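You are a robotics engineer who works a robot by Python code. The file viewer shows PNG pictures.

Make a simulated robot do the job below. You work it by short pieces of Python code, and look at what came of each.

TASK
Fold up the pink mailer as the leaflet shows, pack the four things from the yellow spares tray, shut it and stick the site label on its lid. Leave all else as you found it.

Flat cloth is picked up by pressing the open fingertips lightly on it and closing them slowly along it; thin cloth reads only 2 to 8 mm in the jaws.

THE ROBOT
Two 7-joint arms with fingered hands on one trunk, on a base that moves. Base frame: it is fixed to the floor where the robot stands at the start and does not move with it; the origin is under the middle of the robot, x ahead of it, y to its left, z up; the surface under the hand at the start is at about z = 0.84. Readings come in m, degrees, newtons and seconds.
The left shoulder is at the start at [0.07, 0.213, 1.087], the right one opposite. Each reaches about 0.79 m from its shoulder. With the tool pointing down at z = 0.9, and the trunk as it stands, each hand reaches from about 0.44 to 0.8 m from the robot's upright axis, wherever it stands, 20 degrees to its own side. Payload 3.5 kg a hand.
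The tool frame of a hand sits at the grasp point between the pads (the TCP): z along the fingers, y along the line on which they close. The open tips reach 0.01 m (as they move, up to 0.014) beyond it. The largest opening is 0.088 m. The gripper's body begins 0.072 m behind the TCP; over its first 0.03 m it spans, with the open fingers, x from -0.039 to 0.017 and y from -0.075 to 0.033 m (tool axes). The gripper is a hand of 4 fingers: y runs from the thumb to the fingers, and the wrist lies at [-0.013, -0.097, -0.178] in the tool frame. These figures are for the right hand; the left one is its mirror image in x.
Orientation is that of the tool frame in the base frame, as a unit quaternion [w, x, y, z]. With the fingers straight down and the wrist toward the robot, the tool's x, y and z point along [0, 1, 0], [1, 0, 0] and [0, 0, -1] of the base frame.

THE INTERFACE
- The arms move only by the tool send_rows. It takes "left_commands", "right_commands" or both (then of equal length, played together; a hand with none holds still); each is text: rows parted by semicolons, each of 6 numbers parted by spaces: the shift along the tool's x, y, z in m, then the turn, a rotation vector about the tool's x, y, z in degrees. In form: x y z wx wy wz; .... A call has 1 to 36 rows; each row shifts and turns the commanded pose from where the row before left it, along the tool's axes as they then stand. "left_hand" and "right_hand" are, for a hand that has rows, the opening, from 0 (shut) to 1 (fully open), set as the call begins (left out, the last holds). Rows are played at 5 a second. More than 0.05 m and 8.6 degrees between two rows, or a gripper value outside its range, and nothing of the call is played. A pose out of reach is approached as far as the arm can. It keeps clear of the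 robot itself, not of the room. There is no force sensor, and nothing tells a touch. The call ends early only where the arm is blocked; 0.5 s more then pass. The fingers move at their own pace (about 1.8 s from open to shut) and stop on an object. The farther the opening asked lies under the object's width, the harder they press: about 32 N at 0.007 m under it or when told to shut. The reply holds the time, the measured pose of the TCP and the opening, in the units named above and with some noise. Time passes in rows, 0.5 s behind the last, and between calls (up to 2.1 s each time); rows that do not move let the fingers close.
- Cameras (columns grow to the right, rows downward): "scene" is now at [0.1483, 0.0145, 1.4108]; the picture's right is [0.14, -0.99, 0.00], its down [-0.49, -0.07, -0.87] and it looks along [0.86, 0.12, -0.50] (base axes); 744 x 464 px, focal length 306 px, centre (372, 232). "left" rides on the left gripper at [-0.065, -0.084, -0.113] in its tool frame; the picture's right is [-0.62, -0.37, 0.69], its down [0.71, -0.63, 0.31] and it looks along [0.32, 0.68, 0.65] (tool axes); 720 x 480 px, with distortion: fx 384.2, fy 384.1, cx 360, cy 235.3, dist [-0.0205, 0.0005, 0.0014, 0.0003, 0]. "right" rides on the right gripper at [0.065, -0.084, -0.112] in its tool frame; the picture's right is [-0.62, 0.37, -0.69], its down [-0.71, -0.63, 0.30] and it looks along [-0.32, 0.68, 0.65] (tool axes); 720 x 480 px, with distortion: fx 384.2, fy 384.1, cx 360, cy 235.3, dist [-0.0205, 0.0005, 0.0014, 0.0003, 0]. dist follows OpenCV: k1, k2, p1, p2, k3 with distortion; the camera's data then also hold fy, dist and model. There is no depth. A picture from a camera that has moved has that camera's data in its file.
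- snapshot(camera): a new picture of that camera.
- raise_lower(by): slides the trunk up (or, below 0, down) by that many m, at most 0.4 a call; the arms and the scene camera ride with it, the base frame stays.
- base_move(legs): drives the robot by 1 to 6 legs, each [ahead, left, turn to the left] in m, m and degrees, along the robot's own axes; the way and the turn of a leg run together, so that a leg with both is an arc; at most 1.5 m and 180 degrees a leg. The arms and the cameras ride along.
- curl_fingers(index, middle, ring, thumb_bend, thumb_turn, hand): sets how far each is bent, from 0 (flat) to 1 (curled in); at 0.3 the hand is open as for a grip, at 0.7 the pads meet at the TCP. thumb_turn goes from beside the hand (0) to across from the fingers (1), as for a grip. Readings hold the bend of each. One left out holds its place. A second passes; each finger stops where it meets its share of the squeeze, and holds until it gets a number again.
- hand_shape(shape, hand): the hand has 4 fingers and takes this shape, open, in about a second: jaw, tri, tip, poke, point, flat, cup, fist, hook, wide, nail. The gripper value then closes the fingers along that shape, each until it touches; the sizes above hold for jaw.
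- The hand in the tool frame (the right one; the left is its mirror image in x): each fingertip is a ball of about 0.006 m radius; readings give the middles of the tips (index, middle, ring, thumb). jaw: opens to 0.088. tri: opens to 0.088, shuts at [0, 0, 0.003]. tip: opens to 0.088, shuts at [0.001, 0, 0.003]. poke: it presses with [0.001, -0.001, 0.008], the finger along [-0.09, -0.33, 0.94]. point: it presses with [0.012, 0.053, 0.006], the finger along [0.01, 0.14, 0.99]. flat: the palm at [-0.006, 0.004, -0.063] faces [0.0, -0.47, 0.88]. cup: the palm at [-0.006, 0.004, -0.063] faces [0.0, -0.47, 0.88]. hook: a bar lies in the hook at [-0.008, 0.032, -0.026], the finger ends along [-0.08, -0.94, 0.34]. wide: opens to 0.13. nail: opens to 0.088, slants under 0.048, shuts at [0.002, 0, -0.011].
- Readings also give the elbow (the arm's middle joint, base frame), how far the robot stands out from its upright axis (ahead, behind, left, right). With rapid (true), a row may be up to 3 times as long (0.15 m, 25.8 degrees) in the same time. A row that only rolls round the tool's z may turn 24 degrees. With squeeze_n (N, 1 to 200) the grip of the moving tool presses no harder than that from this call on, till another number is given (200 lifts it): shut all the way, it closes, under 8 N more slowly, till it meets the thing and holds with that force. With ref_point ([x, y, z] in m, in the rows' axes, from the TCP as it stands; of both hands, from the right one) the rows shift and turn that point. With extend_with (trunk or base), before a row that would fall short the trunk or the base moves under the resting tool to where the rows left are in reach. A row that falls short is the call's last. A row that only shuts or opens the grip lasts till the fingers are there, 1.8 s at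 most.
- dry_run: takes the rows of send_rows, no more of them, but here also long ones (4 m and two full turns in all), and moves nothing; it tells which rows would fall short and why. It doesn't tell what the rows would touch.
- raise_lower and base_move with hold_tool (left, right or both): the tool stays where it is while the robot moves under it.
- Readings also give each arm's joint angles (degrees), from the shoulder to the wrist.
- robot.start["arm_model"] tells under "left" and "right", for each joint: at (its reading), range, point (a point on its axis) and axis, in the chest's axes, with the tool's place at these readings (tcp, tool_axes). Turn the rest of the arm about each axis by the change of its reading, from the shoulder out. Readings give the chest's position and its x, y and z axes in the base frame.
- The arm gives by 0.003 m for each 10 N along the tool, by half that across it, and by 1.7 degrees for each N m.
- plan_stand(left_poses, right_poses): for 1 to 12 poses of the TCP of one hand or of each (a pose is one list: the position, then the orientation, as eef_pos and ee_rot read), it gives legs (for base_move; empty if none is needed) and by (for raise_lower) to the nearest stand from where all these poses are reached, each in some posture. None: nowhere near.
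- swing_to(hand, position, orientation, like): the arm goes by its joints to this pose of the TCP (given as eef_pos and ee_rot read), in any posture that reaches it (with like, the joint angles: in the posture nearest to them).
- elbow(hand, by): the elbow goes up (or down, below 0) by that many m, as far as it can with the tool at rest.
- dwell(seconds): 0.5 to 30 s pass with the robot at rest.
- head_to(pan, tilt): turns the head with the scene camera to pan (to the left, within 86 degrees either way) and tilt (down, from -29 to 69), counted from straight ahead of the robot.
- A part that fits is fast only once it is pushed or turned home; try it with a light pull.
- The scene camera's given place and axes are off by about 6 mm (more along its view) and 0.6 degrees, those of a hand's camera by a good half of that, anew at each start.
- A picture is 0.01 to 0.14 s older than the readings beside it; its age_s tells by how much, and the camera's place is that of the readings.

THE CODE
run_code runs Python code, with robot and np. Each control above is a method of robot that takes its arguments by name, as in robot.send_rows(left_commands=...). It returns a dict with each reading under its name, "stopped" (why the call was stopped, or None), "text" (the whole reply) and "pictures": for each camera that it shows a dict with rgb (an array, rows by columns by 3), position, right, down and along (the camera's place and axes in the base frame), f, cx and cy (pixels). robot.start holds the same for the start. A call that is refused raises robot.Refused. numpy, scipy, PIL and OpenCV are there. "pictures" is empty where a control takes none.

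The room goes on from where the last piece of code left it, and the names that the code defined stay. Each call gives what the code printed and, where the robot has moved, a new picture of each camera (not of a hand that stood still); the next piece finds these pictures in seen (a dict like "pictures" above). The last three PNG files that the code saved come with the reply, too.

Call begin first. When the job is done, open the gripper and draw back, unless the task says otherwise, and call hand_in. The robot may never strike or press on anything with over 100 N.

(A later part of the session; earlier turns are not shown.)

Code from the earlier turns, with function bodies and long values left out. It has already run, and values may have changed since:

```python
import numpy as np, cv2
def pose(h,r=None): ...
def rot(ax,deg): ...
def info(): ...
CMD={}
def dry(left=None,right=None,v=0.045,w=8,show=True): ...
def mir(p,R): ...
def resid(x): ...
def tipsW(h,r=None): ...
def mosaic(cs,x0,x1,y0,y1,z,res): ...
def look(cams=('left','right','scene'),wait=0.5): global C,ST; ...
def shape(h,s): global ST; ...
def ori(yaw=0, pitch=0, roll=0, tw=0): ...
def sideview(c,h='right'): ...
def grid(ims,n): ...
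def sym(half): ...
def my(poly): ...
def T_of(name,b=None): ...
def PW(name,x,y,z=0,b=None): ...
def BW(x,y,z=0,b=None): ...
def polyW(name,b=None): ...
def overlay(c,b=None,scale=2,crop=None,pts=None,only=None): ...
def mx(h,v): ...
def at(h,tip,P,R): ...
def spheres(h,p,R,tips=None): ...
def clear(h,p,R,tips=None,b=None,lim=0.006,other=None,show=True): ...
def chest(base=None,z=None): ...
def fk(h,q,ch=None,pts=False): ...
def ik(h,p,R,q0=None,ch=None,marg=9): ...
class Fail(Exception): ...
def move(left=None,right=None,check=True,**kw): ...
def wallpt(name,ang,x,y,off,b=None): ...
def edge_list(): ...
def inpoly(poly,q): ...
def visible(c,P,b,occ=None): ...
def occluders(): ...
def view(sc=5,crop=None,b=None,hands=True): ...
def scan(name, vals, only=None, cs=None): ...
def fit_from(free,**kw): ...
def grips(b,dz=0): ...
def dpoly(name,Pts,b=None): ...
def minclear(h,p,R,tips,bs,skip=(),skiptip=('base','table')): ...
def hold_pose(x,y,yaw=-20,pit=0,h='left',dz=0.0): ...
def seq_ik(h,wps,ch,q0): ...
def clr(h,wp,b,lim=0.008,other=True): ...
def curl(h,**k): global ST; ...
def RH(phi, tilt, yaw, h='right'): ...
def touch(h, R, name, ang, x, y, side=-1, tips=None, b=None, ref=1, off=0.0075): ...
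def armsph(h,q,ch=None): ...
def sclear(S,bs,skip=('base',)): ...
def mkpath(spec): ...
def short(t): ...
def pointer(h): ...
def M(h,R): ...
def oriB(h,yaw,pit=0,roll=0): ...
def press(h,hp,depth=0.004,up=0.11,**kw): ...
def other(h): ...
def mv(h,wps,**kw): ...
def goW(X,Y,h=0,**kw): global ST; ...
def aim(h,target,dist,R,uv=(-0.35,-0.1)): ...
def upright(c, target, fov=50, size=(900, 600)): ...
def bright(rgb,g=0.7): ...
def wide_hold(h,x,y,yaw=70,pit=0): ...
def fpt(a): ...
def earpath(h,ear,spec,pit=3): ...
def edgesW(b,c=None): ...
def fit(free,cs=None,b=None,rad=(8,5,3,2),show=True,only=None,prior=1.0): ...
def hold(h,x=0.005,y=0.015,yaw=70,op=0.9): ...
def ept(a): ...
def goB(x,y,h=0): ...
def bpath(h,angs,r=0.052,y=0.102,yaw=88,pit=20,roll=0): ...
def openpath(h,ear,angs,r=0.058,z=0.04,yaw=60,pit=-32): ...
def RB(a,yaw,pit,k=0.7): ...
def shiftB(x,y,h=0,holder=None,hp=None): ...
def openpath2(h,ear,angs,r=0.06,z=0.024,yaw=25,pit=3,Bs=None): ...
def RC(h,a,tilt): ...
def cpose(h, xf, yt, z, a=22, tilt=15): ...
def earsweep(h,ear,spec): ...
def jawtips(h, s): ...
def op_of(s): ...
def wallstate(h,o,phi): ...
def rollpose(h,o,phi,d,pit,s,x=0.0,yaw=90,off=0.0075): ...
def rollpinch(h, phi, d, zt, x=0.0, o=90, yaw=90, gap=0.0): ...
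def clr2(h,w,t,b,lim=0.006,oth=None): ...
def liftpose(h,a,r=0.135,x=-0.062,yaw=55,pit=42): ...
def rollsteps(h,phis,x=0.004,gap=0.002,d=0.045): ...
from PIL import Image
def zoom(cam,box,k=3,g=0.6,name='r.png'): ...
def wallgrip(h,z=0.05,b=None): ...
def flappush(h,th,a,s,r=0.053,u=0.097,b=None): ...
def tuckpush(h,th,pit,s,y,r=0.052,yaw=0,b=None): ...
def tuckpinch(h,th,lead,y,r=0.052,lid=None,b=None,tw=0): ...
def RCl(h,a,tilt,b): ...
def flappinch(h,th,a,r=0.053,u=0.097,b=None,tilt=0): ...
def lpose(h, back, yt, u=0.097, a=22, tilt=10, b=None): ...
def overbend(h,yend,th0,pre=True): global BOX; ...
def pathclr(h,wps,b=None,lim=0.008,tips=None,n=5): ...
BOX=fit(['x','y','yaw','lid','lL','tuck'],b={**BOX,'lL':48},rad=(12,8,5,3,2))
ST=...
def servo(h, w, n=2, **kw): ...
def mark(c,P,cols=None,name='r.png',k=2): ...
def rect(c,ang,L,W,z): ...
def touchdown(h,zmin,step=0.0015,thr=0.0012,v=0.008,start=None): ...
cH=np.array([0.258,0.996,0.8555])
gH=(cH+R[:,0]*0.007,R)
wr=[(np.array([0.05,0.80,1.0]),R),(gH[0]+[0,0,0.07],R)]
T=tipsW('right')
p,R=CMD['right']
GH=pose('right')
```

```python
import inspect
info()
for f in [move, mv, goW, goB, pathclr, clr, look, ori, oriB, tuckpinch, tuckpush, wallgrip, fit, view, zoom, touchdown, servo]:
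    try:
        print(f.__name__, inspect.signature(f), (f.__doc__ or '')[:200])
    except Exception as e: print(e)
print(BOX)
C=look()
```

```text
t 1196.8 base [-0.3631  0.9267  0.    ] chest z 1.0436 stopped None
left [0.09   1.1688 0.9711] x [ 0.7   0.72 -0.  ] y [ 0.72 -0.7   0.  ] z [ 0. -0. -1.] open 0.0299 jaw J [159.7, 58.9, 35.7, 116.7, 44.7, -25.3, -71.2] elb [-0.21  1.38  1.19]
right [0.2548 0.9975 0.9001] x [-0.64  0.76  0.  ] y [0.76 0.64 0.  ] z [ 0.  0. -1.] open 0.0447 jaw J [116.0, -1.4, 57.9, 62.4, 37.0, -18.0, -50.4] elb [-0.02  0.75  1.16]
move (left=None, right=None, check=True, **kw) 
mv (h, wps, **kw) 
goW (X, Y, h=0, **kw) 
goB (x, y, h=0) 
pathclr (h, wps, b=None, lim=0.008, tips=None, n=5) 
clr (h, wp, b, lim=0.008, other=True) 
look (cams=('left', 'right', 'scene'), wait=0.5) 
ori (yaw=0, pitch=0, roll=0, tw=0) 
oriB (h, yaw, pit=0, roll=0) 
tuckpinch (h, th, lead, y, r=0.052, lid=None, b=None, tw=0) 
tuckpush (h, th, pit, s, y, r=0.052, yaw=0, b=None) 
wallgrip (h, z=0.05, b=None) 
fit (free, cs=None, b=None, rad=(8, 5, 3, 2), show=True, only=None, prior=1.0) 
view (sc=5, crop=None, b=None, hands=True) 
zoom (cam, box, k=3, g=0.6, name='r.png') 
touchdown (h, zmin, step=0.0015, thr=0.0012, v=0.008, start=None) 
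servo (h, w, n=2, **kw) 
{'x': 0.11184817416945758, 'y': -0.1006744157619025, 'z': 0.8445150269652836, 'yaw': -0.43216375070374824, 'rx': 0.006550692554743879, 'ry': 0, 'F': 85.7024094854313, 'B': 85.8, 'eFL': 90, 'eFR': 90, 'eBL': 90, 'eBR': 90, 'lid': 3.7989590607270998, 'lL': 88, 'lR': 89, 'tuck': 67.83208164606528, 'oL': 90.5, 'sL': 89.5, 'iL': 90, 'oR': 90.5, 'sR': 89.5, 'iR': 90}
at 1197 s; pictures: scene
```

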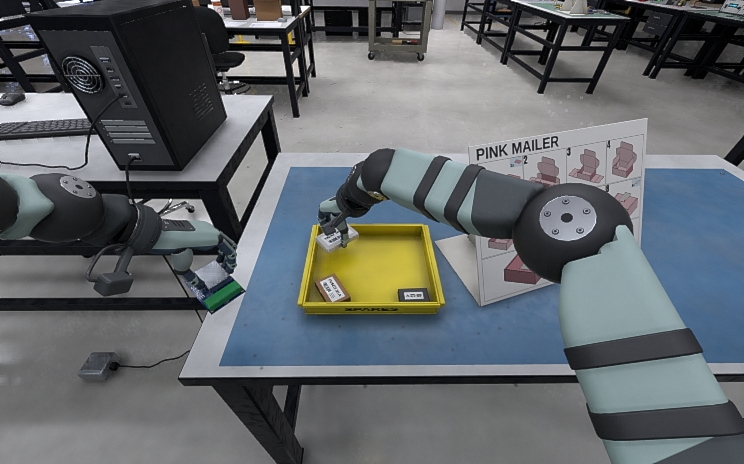

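```python
print(pose('left'), pose('right'))
```

```text
(array([0.09  , 1.1688, 0.9711]), array([[ 0.6978,  0.7163,  0.0006],
       [ 0.7163, -0.6978, -0.0044],
       [-0.0027,  0.0035, -1.    ]])) (array([0.255 , 0.9975, 0.9001]), array([[-0.6443,  0.7648,  0.001 ],
       [ 0.7648,  0.6443,  0.0026],
       [ 0.0014,  0.0025, -1.    ]]))
at 1197 s; pictures: none, as the robot has not moved
```

```python
Rr=CMD['right'][1]
mv('right',[(np.array([0.255,0.998,0.95]),Rr)],v=0.015)
mv('right',[(np.array([0.15,0.90,1.0]),ori(30,0)),(np.array([0.07,0.78,1.0]),ori(20,0))],v=0.02,w=4)
mv('left',[(np.array([0.07,1.12,1.0]),ori(-25,0))],v=0.015,w=3)
info()
C=look()
```

```text
left at [0.0899 1.1687 0.9712] err mm [-0.1 -1.3  1.2] deg [-0.2 -0.2 -0.1] open 0.0299
right at [0.2552 0.9976 0.9508] err mm [ 0.2 -0.4  0.8] deg [ 0.2 -0.1 -0.2] open 0.0447
left at [0.0902 1.1683 0.9711] err mm [ 0.2 -1.7  1.1] deg [-0.3 -0.  -0.1] open 0.0306
right at [0.0693 0.7781 1.    ] err mm [-0.7 -1.9  0. ] deg [-0.2  0.1  0.1] open 0.0447
left at [0.0681 1.1194 1.0005] err mm [-1.9 -0.6  0.5] deg [-0.2 -0.1 -0.4] open 0.0306
right at [0.0692 0.7782 1.0002] err mm [-0.8 -1.8  0.2] deg [-0.2  0.1  0.1] open 0.0448
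t 1204.2 base [-0.3631  0.9267  0.    ] chest z 1.0446 stopped None
left [0.0681 1.1194 1.0005] x [ 0.43  0.9  -0.  ] y [ 0.9  -0.43  0.  ] z [ 0. -0. -1.] open 0.0306 jaw J [156.3, 54.4, 54.4, 126.5, 57.8, -14.6, -39.6] elb [-0.2   1.37  1.21]
right [0.0692 0.7782 1.0002] x [-0.34  0.94 -0.  ] y [ 0.94  0.34 -0.  ] z [-0. -0. -1.] open 0.0448 jaw J [149.7, 46.0, 63.9, 127.4, 61.7, -10.5, -25.6] elb [-0.17  0.52  1.23]
at 1205 s; pictures: scene, right, left
```

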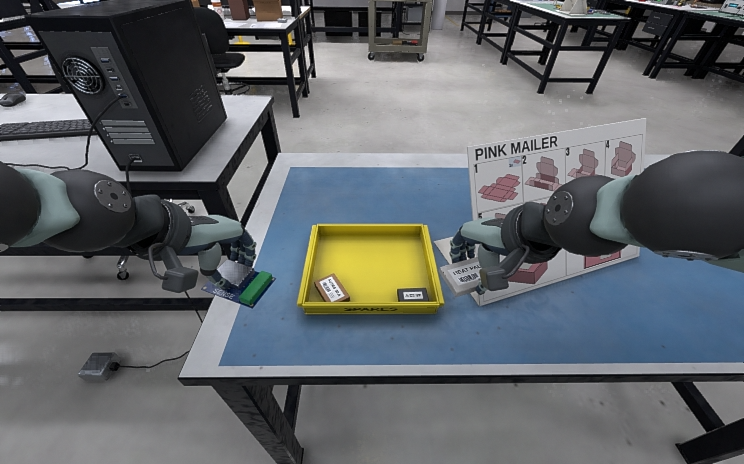

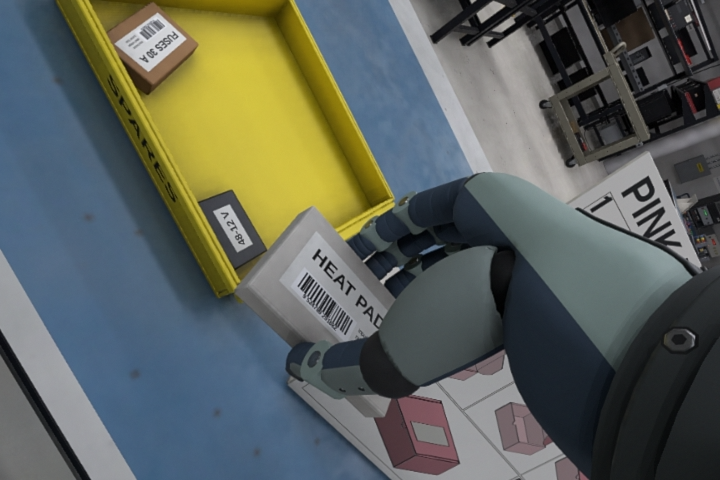

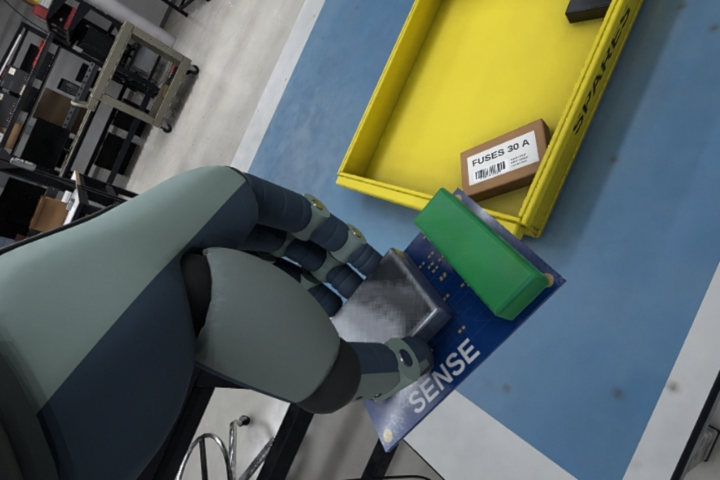

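```python
goW(-0.44,0.90,0)
goW(-0.44,0.40,0)
print(ST['left_opening'],ST['right_opening'])
goW(-0.44,-0.10,0)
info()
C=look()
b=fit(['x','y','yaw'])
view()
```

```text
base None [1.6694, 0.8652, -97.7]
baseW [-0.4395  0.8986  0.    ]
base None [1.1596, 0.9319, -97.7]
baseW [-0.4373  0.3845  0.    ]
0.03 0.0441
base None [0.6881, 0.9966, -97.7]
baseW [-0.4383 -0.0914  0.    ]
t 1214.7 base [-0.4383 -0.0914  0.    ] chest z 1.0443 stopped None
left [-0.0067  0.1056  1.0024] x [ 0.42  0.91 -0.01] y [ 0.91 -0.42  0.  ] z [-0.   -0.01 -1.  ] open 0.03 jaw J [156.4, 54.2, 54.4, 126.5, 57.9, -14.5, -39.1] elb [-0.27  0.35  1.21]
right [-0.0043 -0.2357  1.0001] x [-0.35  0.94 -0.  ] y [ 0.94  0.35 -0.  ] z [-0. -0. -1.] open 0.0441 jaw J [149.7, 46.0, 63.9, 127.4, 61.7, -10.5, -25.6] elb [-0.24 -0.49  1.23]
fit {'x': 0.1102, 'y': -0.1, 'yaw': -0.8} n [307, 271, 569] med 0.52
at 1215 s; pictures: scene, right, left, s.png, h.png
```

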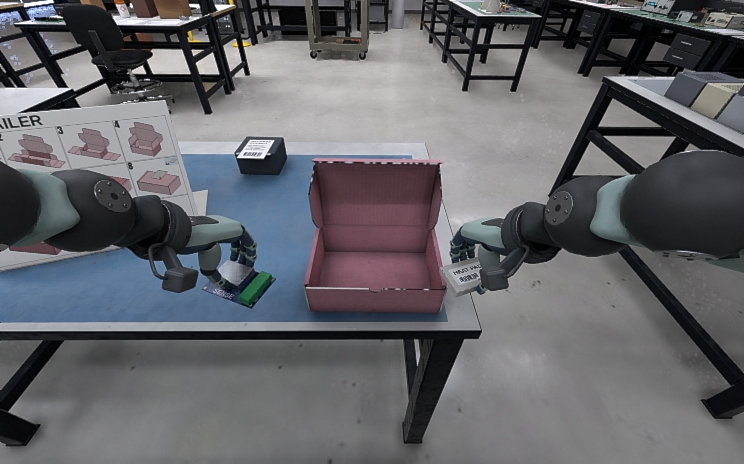

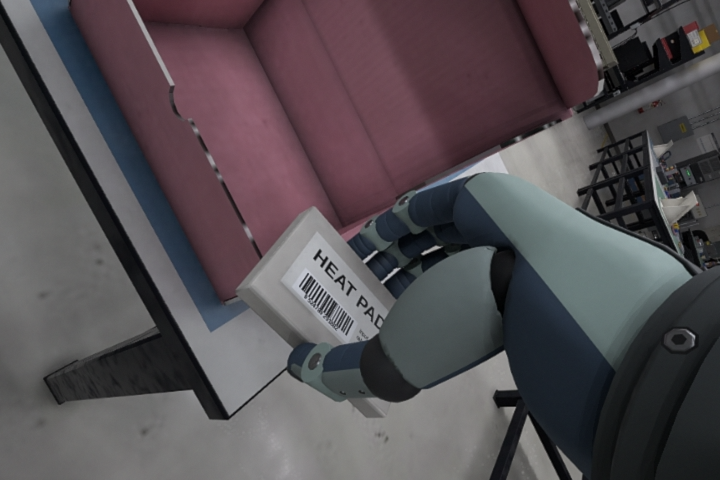

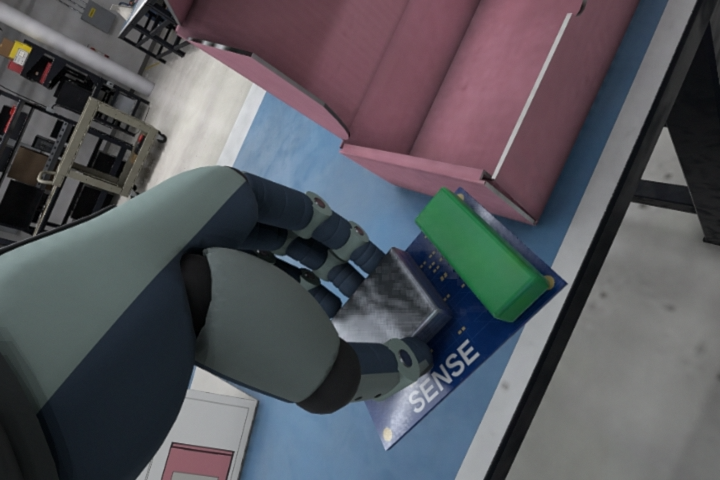

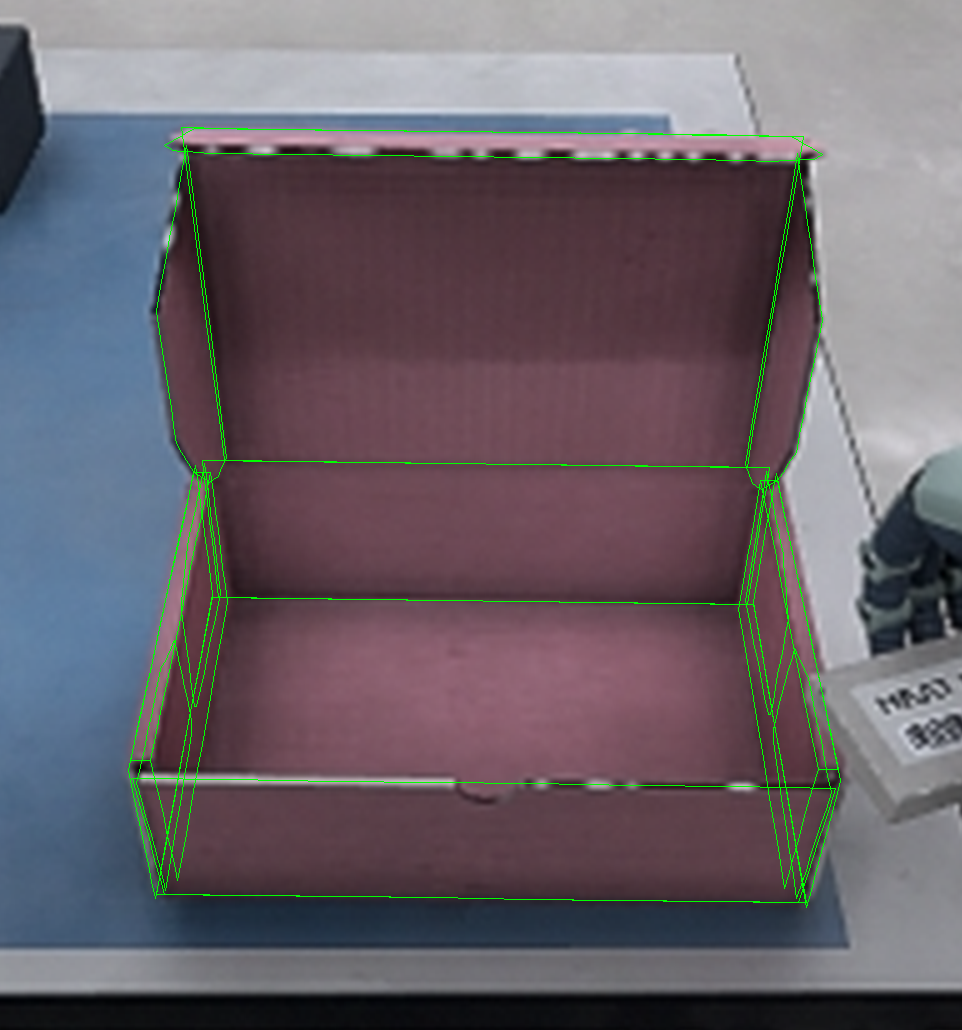

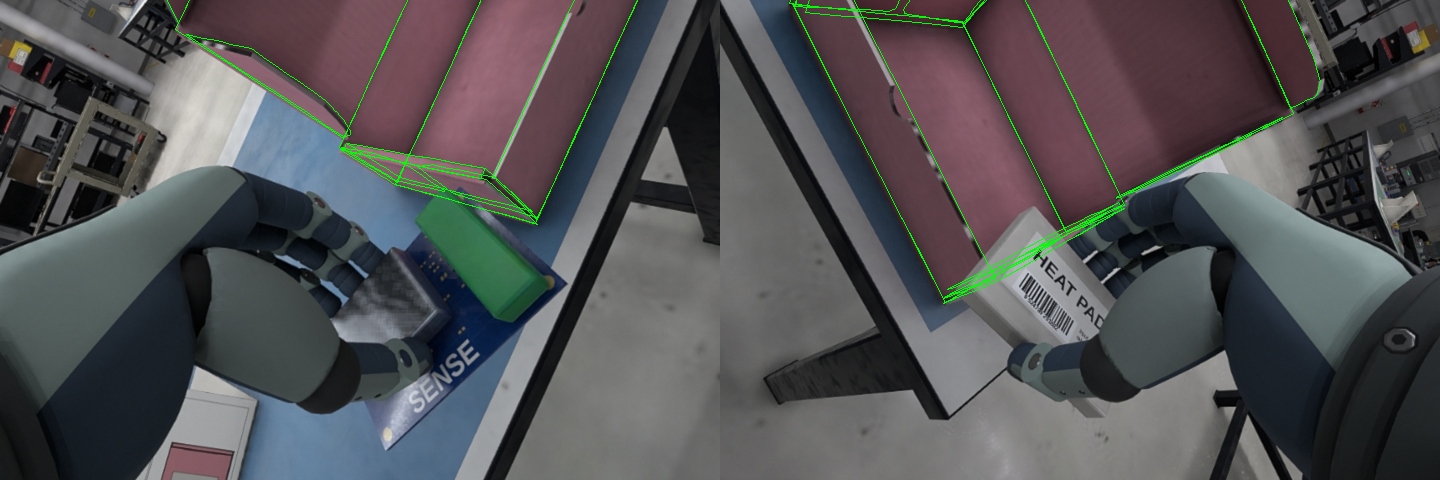

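```python
BOX.update({k:b[k] for k in ['x','y','yaw']})
def bp(h,x,y,z,yaw=0,pit=0): return (BW(x,y,0)+np.array([0,0,z]),rot('z',BOX['yaw'])@ori(yaw,pit))
for yaw in (0,-8,-15):
    wl=[bp('left',-0.04,0.07,0.135,yaw),bp('left',-0.005,0.058,0.115,yaw),bp('left',0.01,0.058,0.075,yaw),bp('left',0.03,0.058,0.05,yaw),bp('left',0.03,0.058,0.0153,yaw)]
    print(yaw,pathclr('left',wl,lim=0.015), dry(left=wl,show=False)['text'][:150])
    print('  open',{'%s/%s'%k:round(v*1000) for k,v in clear('left',*wl[-1],tips=jawtips('left',0.058),b=BOX,lim=0.015,show=False).items()})
for yaw in (0,8,15):
    wr=[bp('right',-0.04,-0.07,0.135,yaw),bp('right',-0.005,-0.048,0.115,yaw),bp('right',0.01,-0.048,0.075,yaw),bp('right',0.025,-0.048,0.05,yaw),bp('right',0.025,-0.048,0.0115,yaw)]
    print(yaw,pathclr('right',wr,lim=0.015), dry(right=wr,show=False)['text'][:150])
    print('  open',{'%s/%s'%k:round(v*1000) for k,v in clear('right',*wr[-1],tips=jawtips('right',0.07),b=BOX,lim=0.015,show=False).items()})
```

```text
0 {'f1/lid': 5, 'f1/B': 3, 'f2/B': 6, 'f0/lid': 11, 'f2/lid': 8, 'f0/B': 8, 'wrist/lL': 15, 'f0/base': 5, 'f1/base': 5, 'f2/base': 8, 'thumb/base': 5, 'f0/table': 8, 'f1/table': 7, 'thumb/table': 8, 'f2/table': 10} every row is in reach
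left fingertips at the last pose, as now bent (base frame): [[0.651, 0.396, 0.856], [0.665, 0.394, 0.855], [0.679, 0.392, 0.859]
  open {'f0/base': 6, 'f1/base': 6, 'f2/base': 9, 'thumb/base': 6, 'f0/B': 5, 'f1/B': 0, 'f2/B': 14, 'f1/lid': 14, 'wrist/lL': 15, 'f0/table': 8, 'f1/table': 8, 'f2/table': 11, 'thumb/table': 9}
-8 {'palm/lL': 11, 'f1/lid': 4, 'f2/lid': 5, 'wrist/lL': 8, 'f1/B': 2, 'f2/B': 3, 'f0/B': 9, 'f0/lid': 12, 'f0/base': 5, 'f1/base': 5, 'f2/base': 8, 'thumb/base': 5, 'f0/table': 8, 'f1/table': 7, 'thumb/table': 8, 'f2/table': 10} every row is in reach
left fingertips at the last pose, as now bent (base frame): [[0.649, 0.397, 0.856], [0.662, 0.393, 0.855], [0.676, 0.39, 0.859],
  open {'f0/base': 6, 'f1/base': 6, 'f2/base': 9, 'thumb/base': 6, 'f0/B': 5, 'f1/B': 0, 'f1/lid': 14, 'wrist/lL': 8, 'f0/table': 8, 'f1/table': 8, 'f2/table': 11, 'thumb/table': 9}
-15 {'palm/lL': 9, 'wrist/lL': 2, 'f1/lid': 4, 'f2/lid': 3, 'f1/B': 2, 'f2/B': 1, 'f0/B': 11, 'palm/lid': 13, 'f0/lid': 13, 'f0/base': 5, 'f1/base': 5, 'f2/base': 8, 'thumb/base': 5, 'f0/table': 8, 'f1/table': 7, 'thumb/table': 8, 'palm/B': 13, 'f2/table': 10} every row is in reach
left fingertips at the last pose, as now bent (base frame): [[0.646, 0.399, 0.856], [0.659, 0.393, 0.855], [0.672, 0.388, 0.859]
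  open {'f0/base': 6, 'f1/base': 6, 'f2/base': 9, 'thumb/base': 6, 'palm/B': 13, 'f0/B': 6, 'f1/B': 1, 'f2/B': 13, 'palm/lid': 13, 'f1/lid': 14, 'f2/lid': 13, 'wrist/lL': 2, 'palm/lL': 15, 'f0/table': 8, 'f1/table': 8, 'f2/table': 11, 'thumb/table': 9}
0 {'f2/lR': 13, 'f1/lid': 5, 'f2/lid': 9, 'f1/B': 3, 'f2/B': 6, 'f0/lid': 11, 'f0/B': 9, 'f0/base': 2, 'f1/base': 2, 'f2/base': 4, 'thumb/base': 2, 'f0/table': 4, 'f1/table': 4, 'f2/table': 6, 'thumb/table': 5} every row is in reach
right fingertips at the last pose, as now bent (base frame): [[0.556, 0.408, 0.853], [0.542, 0.41, 0.853], [0.528, 0.412, 0.856]
  open {'f0/base': 2, 'f1/base': 2, 'f2/base': 5, 'thumb/base': 3, 'f0/B': 6, 'f1/B': 0, 'f2/B': 3, 'f0/table': 4, 'f1/table': 4, 'f2/table': 7, 'thumb/table': 5}
8 {'f1/lid': 4, 'f2/lid': 6, 'f1/B': 2, 'f2/B': 3, 'f0/B': 10, 'f0/lid': 12, 'f0/base': 2, 'f1/base': 2, 'f2/base': 4, 'thumb/base': 3, 'f0/table': 4, 'f1/table': 4, 'f2/table': 6, 'thumb/table': 5} every row is in reach
right fingertips at the last pose, as now bent (base frame): [[0.56, 0.408, 0.853], [0.546, 0.408, 0.853], [0.532, 0.409, 0.856]
  open {'f0/base': 2, 'f1/base': 2, 'f2/base': 5, 'thumb/base': 3, 'f0/B': 7, 'f1/B': 0, 'f2/B': 1, 'f0/table': 4, 'f1/table': 4, 'f2/table': 7, 'thumb/table': 5}
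15 {'f1/lid': 5, 'f2/lid': 4, 'f2/B': 2, 'f1/B': 2, 'wrist/lR': 12, 'f0/B': 11, 'f0/lid': 14, 'f0/base': 2, 'f1/base': 2, 'f2/base': 4, 'thumb/base': 3, 'f0/table': 4, 'f1/table': 4, 'f2/table': 6, 'thumb/table': 5} every row is in reach
right fingertips at the last pose, as now bent (base frame): [[0.564, 0.409, 0.853], [0.55, 0.407, 0.853], [0.536, 0.406, 0.856]
  open {'f0/base': 2, 'f1/base': 2, 'f2/base': 5, 'thumb/base': 3, 'f0/B': 9, 'f1/B': 0, 'f2/B': -1, 'wrist/lR': 12, 'f0/table': 4, 'f1/table': 4, 'f2/table': 7, 'thumb/table': 5}
at 1215 s; pictures: scene
```

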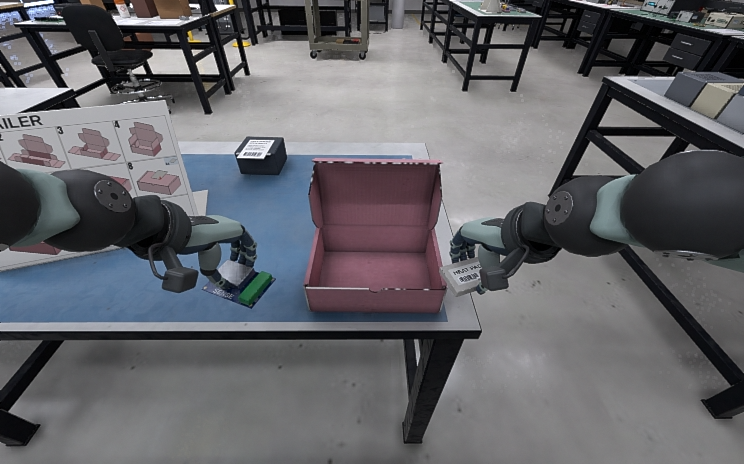

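```python
wl=[bp('left',-0.075,0.13,0.145,-15),bp('left',-0.035,0.058,0.13,0),bp('left',-0.005,0.056,0.112,0),bp('left',0.008,0.056,0.075,0),bp('left',0.024,0.056,0.05,0),bp('left',0.024,0.056,0.026,0)]
print(pathclr('left',wl,lim=0.015))
mv('left',wl[:2],v=0.015,w=3)
mv('left',wl[2:],v=0.01,w=3)
C=look(); view()
```

```text
{'f1/lid': 11, 'f1/B': 10, 'f2/B': 13, 'f2/lid': 14, 'f0/B': 15}
left at [ 0.076  -0.0414  0.9739] err mm [ 0.1  0.2 -0.6] deg [ 0.3  0.  -0. ] open 0.03
right at [-0.0057 -0.2362  1.0005] err mm [-1.4 -0.5  0.4] deg [0. 0. 0.] open 0.0441
left at [ 0.1347 -0.0447  0.8692] err mm [-0.2 -0.3 -1.3] deg [ 0.3  0.  -0. ] open 0.0301
right at [-0.0052 -0.2351  1.0004] err mm [-1.   0.6  0.3] deg [0. 0. 0.] open 0.0441
at 1222 s; pictures: scene, left, s.png, h.png
```

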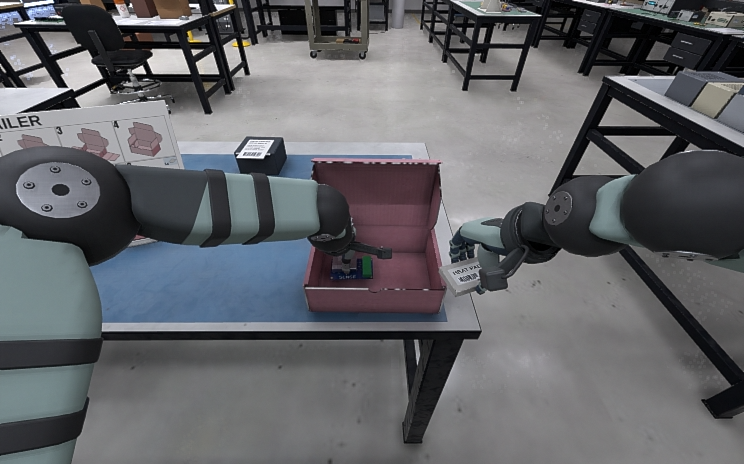

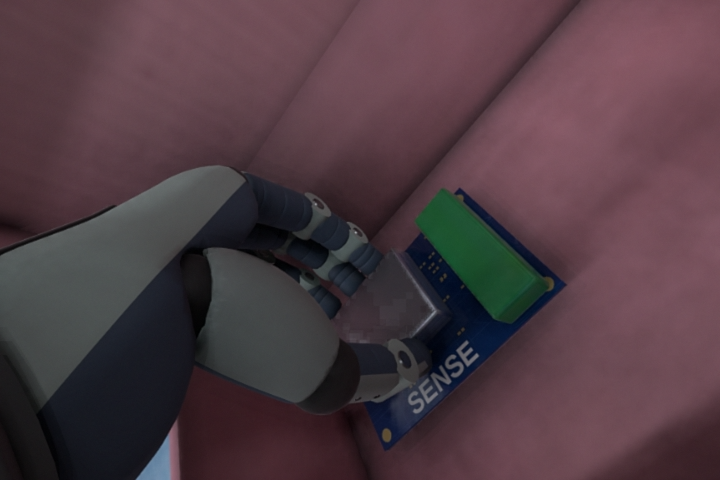

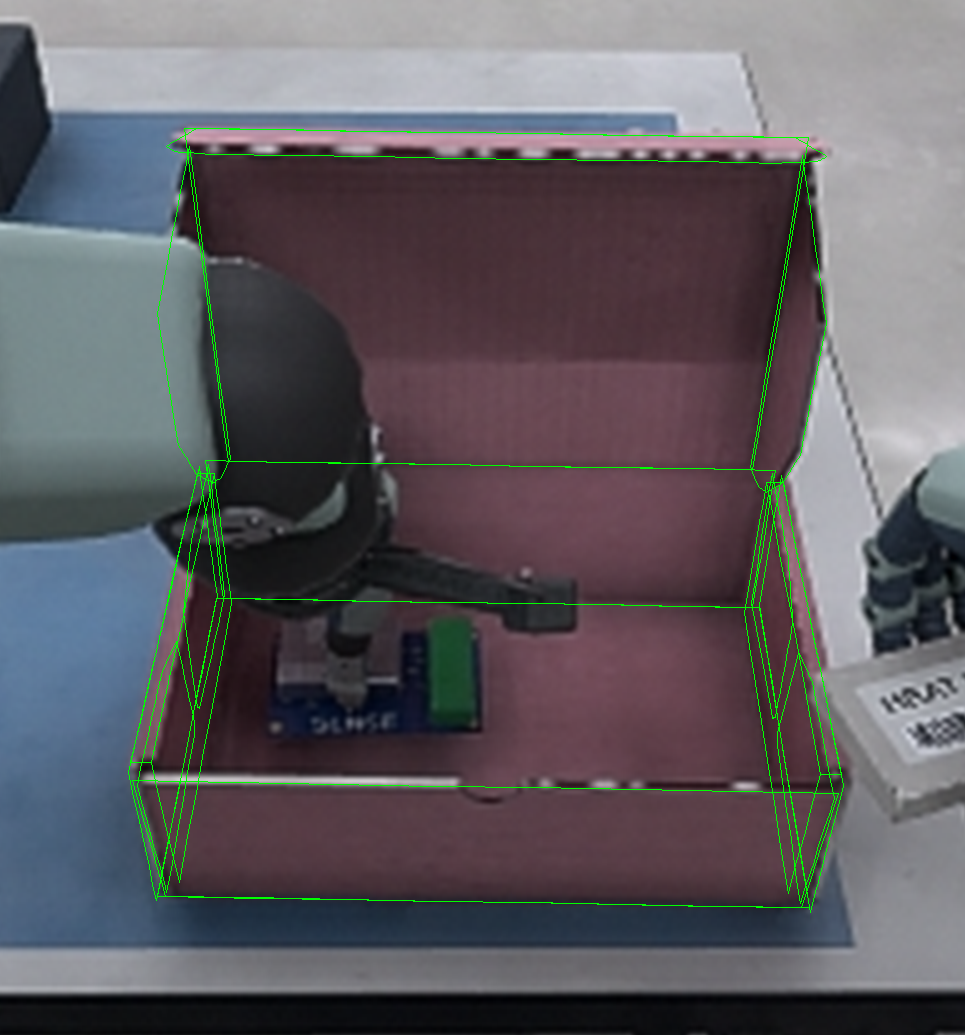

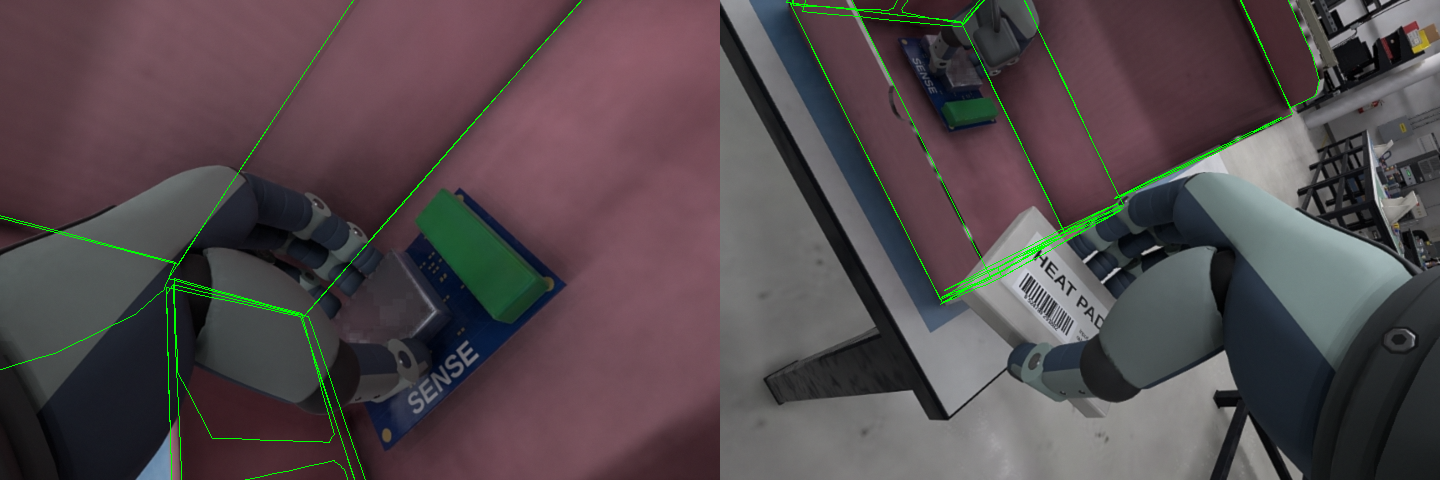

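```python
mv('left',[bp('left',0.024,0.056,0.0165,0)],v=0.004)
C=look(('left',)); a0=C['left']['rgb'].copy()
move(left=[CMD['left']],lh=op_of(0.056),hold=5,check=False)
print(ST['left_fingertips'])
C=look(('left',)); a1=C['left']['rgb'].copy()
wl=[bp('left',0.022,0.056,0.05,0),bp('left',0.005,0.056,0.075,0),bp('left',-0.01,0.056,0.105,0),bp('left',-0.045,0.07,0.125,0),bp('left',-0.09,0.17,0.15,-20)]
print(pathclr('left',wl,lim=0.015))
mv('left',wl[:1],v=0.008)
mv('left',wl[1:],v=0.025)
C=look(); view()
grid([Image.fromarray(a0),Image.fromarray(a1)],2).save('r.png')
```

```text
left at [ 0.1343 -0.0448  0.8595] err mm [-0.6 -0.5 -1.5] deg [ 0.3  0.  -0. ] open 0.0301
right at [-0.0054 -0.235   1.0004] err mm [-1.1  0.7  0.3] deg [0. 0. 0.] open 0.0441
left at [ 0.1342 -0.0449  0.8597] err mm [-0.7 -0.6 -1.3] deg [ 0.3  0.  -0. ] open 0.0431
[[-0.0047, 0.0282, 0.0035], [0.0093, 0.0278, 0.0025], [0.0227, 0.0287, 0.0], [0.0004, -0.0293, 0.0029]]
{'f0/base': 13, 'f1/base': 14, 'thumb/base': 13, 'f0/B': 12, 'f1/B': 5, 'f2/B': 8, 'f1/lid': 9, 'f2/lid': 11}
left at [ 0.1324 -0.0444  0.8933] err mm [-0.5 -0.1 -1.2] deg [ 0.3  0.  -0. ] open 0.0431
right at [-0.0056 -0.2351  1.0004] err mm [-1.3  0.6  0.3] deg [0. 0. 0.] open 0.0441
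left at [0.0222 0.0711 0.9936] err mm [-0.2 -0.  -0.9] deg [-0.1 -0.1 -0.2] open 0.0431
right at [-0.0051 -0.2346  1.0003] err mm [-0.9  1.1  0.2] deg [0. 0. 0.] open 0.0441
at 1231 s; pictures: scene, left, s.png, h.png, r.png
```

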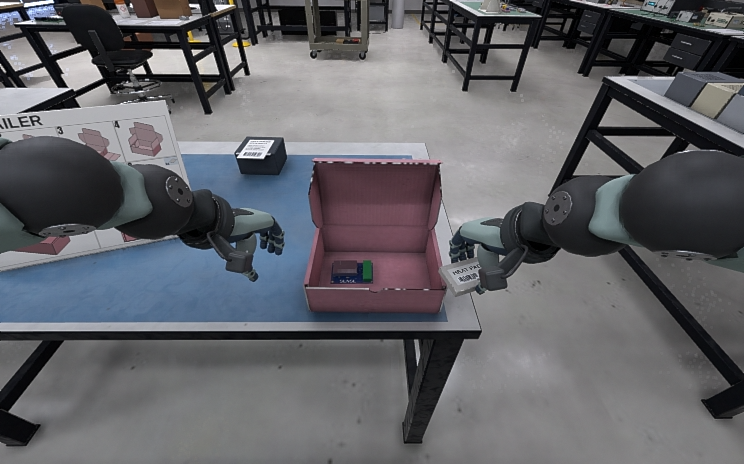

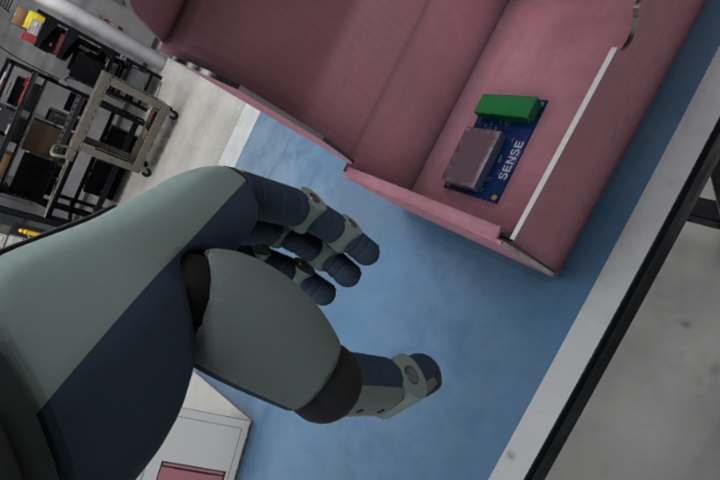

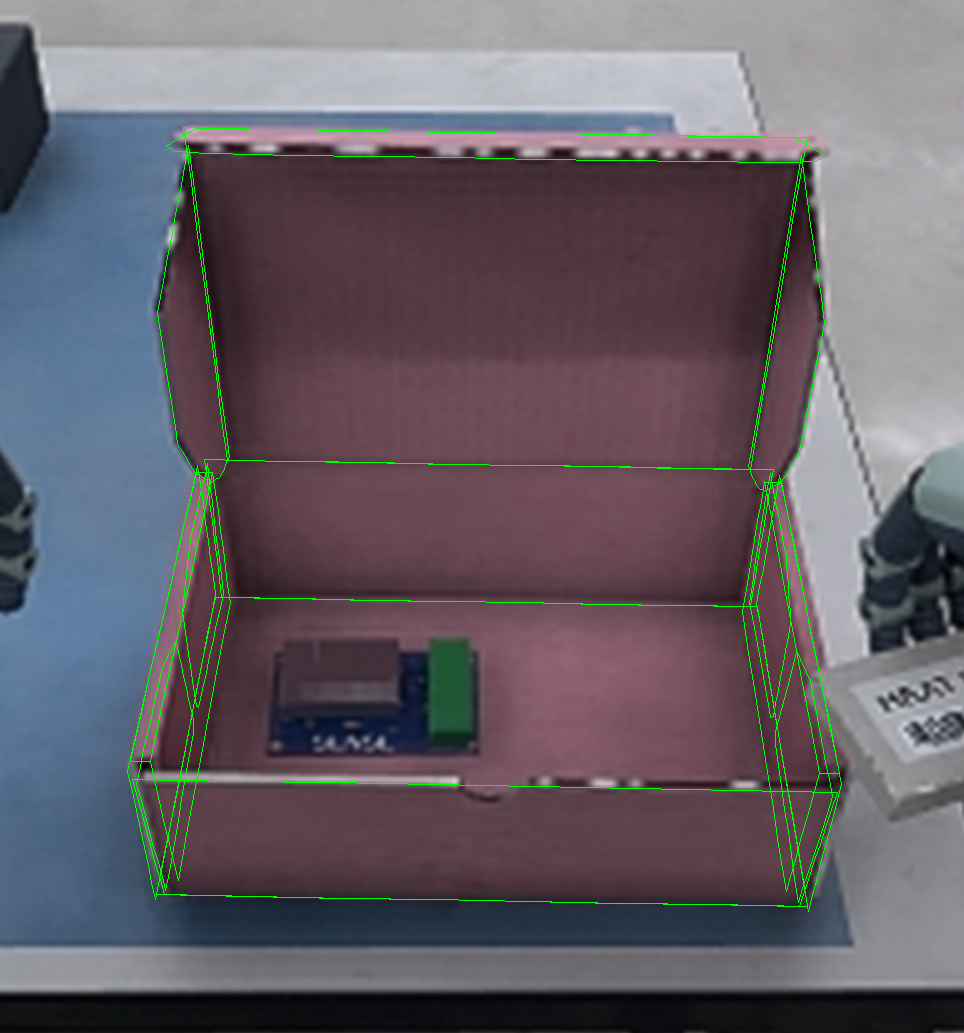

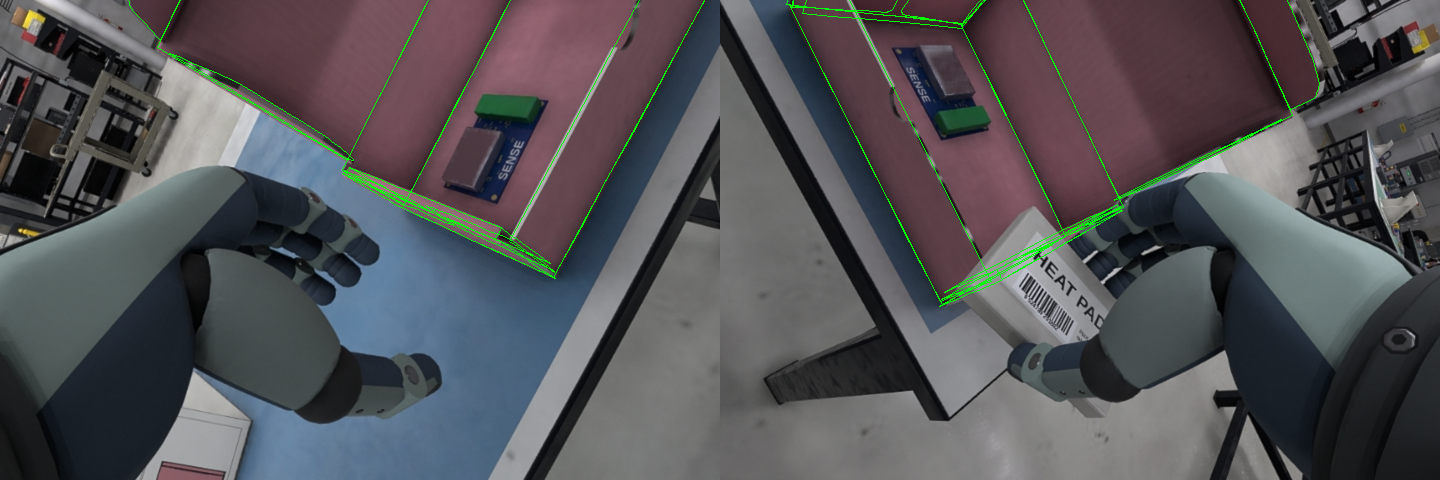

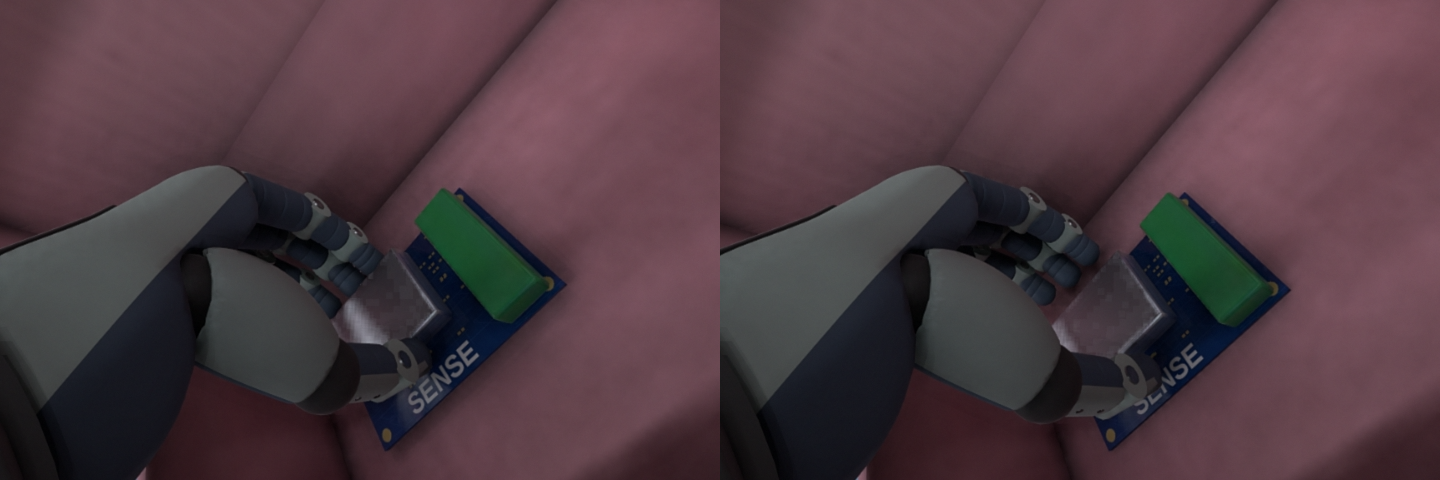

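```python
wr=[bp('right',-0.06,-0.075,0.135,8),bp('right',-0.03,-0.049,0.125,0),bp('right',-0.005,-0.049,0.108,0),bp('right',0.005,-0.049,0.075,0),bp('right',0.021,-0.049,0.05,0),bp('right',0.021,-0.049,0.022,0)]
print(pathclr('right',wr,lim=0.015))
mv('right',wr[:2],v=0.015,w=3)
mv('right',wr[2:],v=0.01,w=3)
e=pose('right')[0]-CMD['right'][0]
mv('right',[bp('right',0.021,-0.049,0.0113-e[2],0)],v=0.004)
C=look(); view()
```

```text
{'f1/B': 8, 'f1/lid': 9, 'f2/B': 11, 'f2/lid': 13, 'f0/B': 13, 'f0/base': 12, 'f1/base': 12, 'f2/base': 14, 'thumb/base': 13, 'f0/table': 14, 'f1/table': 15}
left at [0.0216 0.0714 0.994 ] err mm [-0.8  0.3 -0.5] deg [-0.  -0.1 -0.2] open 0.0431
right at [ 0.0777 -0.1481  0.9703] err mm [-1.8  0.5  0.8] deg [-0.1 -0.  -0.2] open 0.0441
left at [0.0217 0.0717 0.9941] err mm [-0.7  0.5 -0.4] deg [-0.1 -0.1 -0. ] open 0.0431
right at [ 0.1292 -0.148   0.8699] err mm [-1.3  1.3  3.4] deg [-0.1 -0.  -0.2] open 0.045
left at [0.0218 0.0716 0.994 ] err mm [-0.6  0.4 -0.5] deg [-0.1 -0.1 -0. ] open 0.0431
right at [ 0.1308 -0.148   0.8544] err mm [0.3 1.3 2. ] deg [-0.1 -0.  -0.2] open 0.045
at 1239 s; pictures: scene, right, s.png, h.png
```

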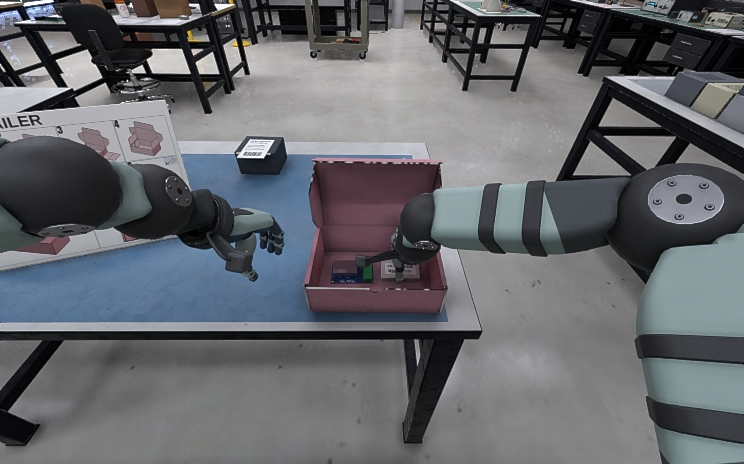

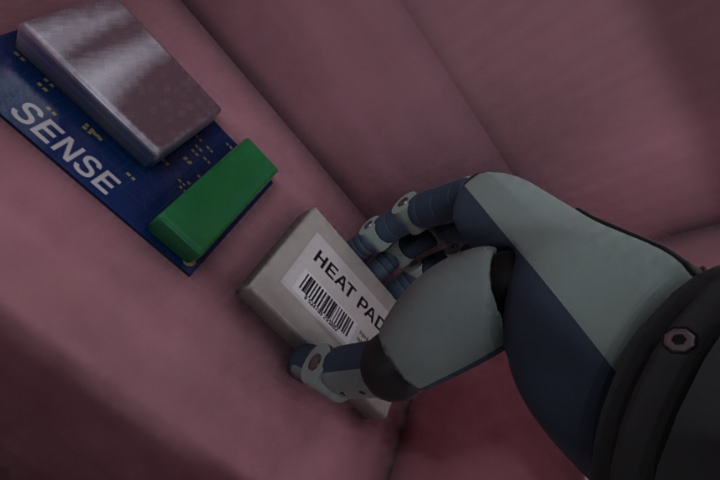

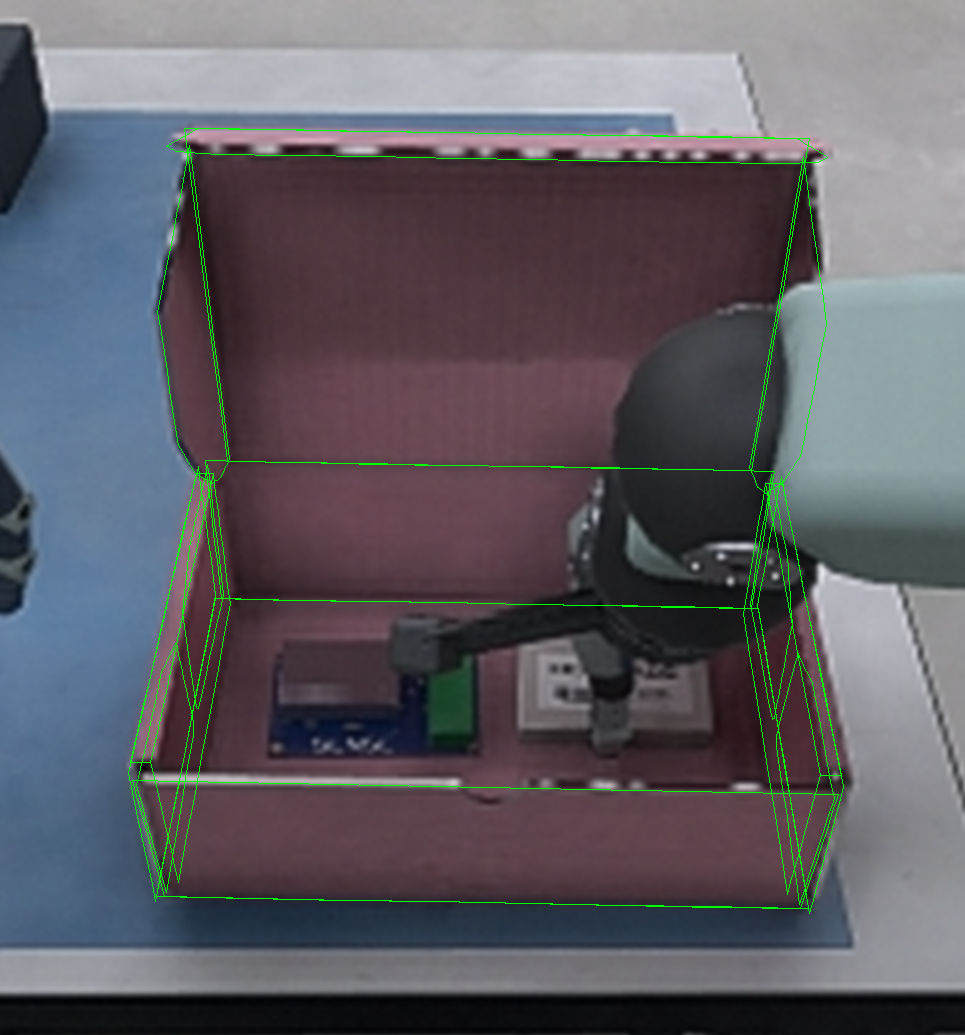

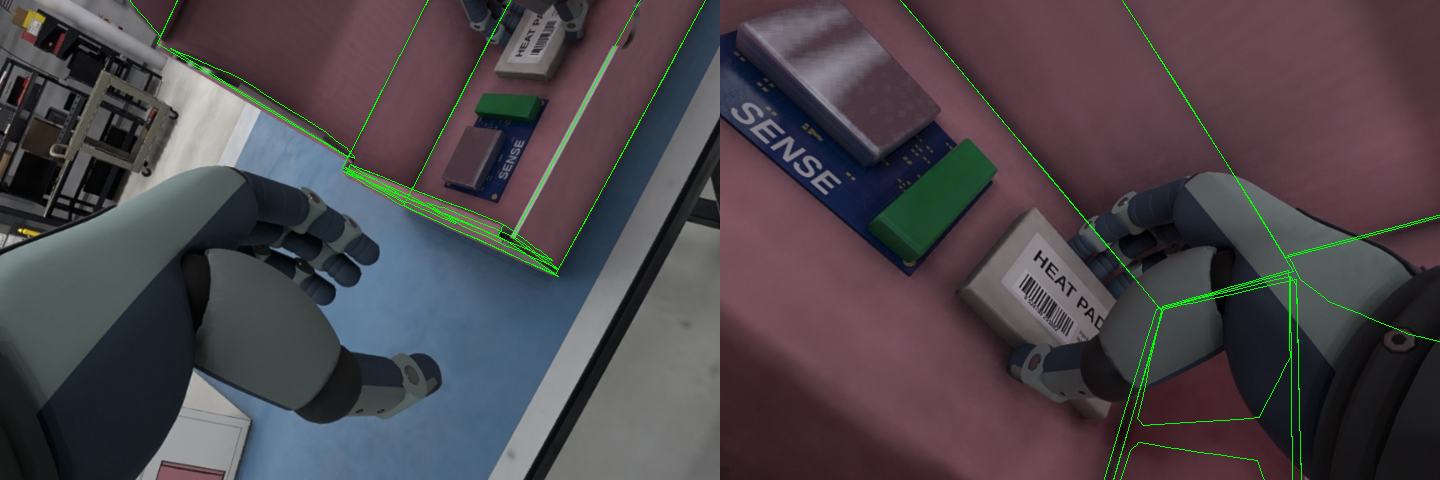

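```python
move(right=[(CMD['right'][0]+[0,0,0.001],CMD['right'][1])],rh=op_of(0.070),hold=5,check=False)
print(ST['right_fingertips'])
wr=[bp('right',0.020,-0.049,0.04,0),bp('right',0.005,-0.049,0.075,0),bp('right',-0.01,-0.049,0.105,0),bp('right',-0.045,-0.07,0.125,0),bp('right',-0.09,-0.14,0.15,20)]
print(pathclr('right',wr,lim=0.015))
mv('right',wr[:1],v=0.008)
mv('right',wr[1:],v=0.025,squeeze_n=200)
C=look(); b=fit(['x','y','yaw']); view()
```

```text
right at [ 0.1309 -0.1484  0.8549] err mm [0.3 0.9 1.5] deg [-0.1 -0.  -0.2] open 0.0569
[[0.0043, 0.0344, 0.0037], [-0.0095, 0.0353, 0.0039], [-0.0241, 0.0348, 0.0003], [0.0003, -0.0358, 0.0017]]
{'f0/base': 4, 'f1/base': 4, 'f2/base': 8, 'thumb/base': 6, 'f0/B': 12, 'f1/B': 6, 'f2/B': 8, 'f0/table': 7, 'f1/table': 7, 'f2/table': 10, 'thumb/table': 8, 'f1/lid': 9, 'f2/lid': 12, 'f2/lR': 14}
left at [0.0219 0.0714 0.9943] err mm [-0.5  0.2 -0.2] deg [-0.1 -0.1 -0. ] open 0.0431
right at [ 0.1283 -0.1483  0.8849] err mm [-1.2  0.9  0.4] deg [-0.1 -0.  -0.2] open 0.0577
left at [0.0211 0.072  0.9941] err mm [-1.3  0.8 -0.4] deg [-0.1 -0.1 -0. ] open 0.0431
right at [ 0.0168 -0.2385  0.9951] err mm [-1.6  0.3  0.6] deg [-0.  -0.4  0.3] open 0.0577
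fit {'x': 0.1099, 'y': -0.1009, 'yaw': -0.2} n [335, 337, 573] med 0.50
at 1245 s; pictures: scene, right, s.png, h.png
```

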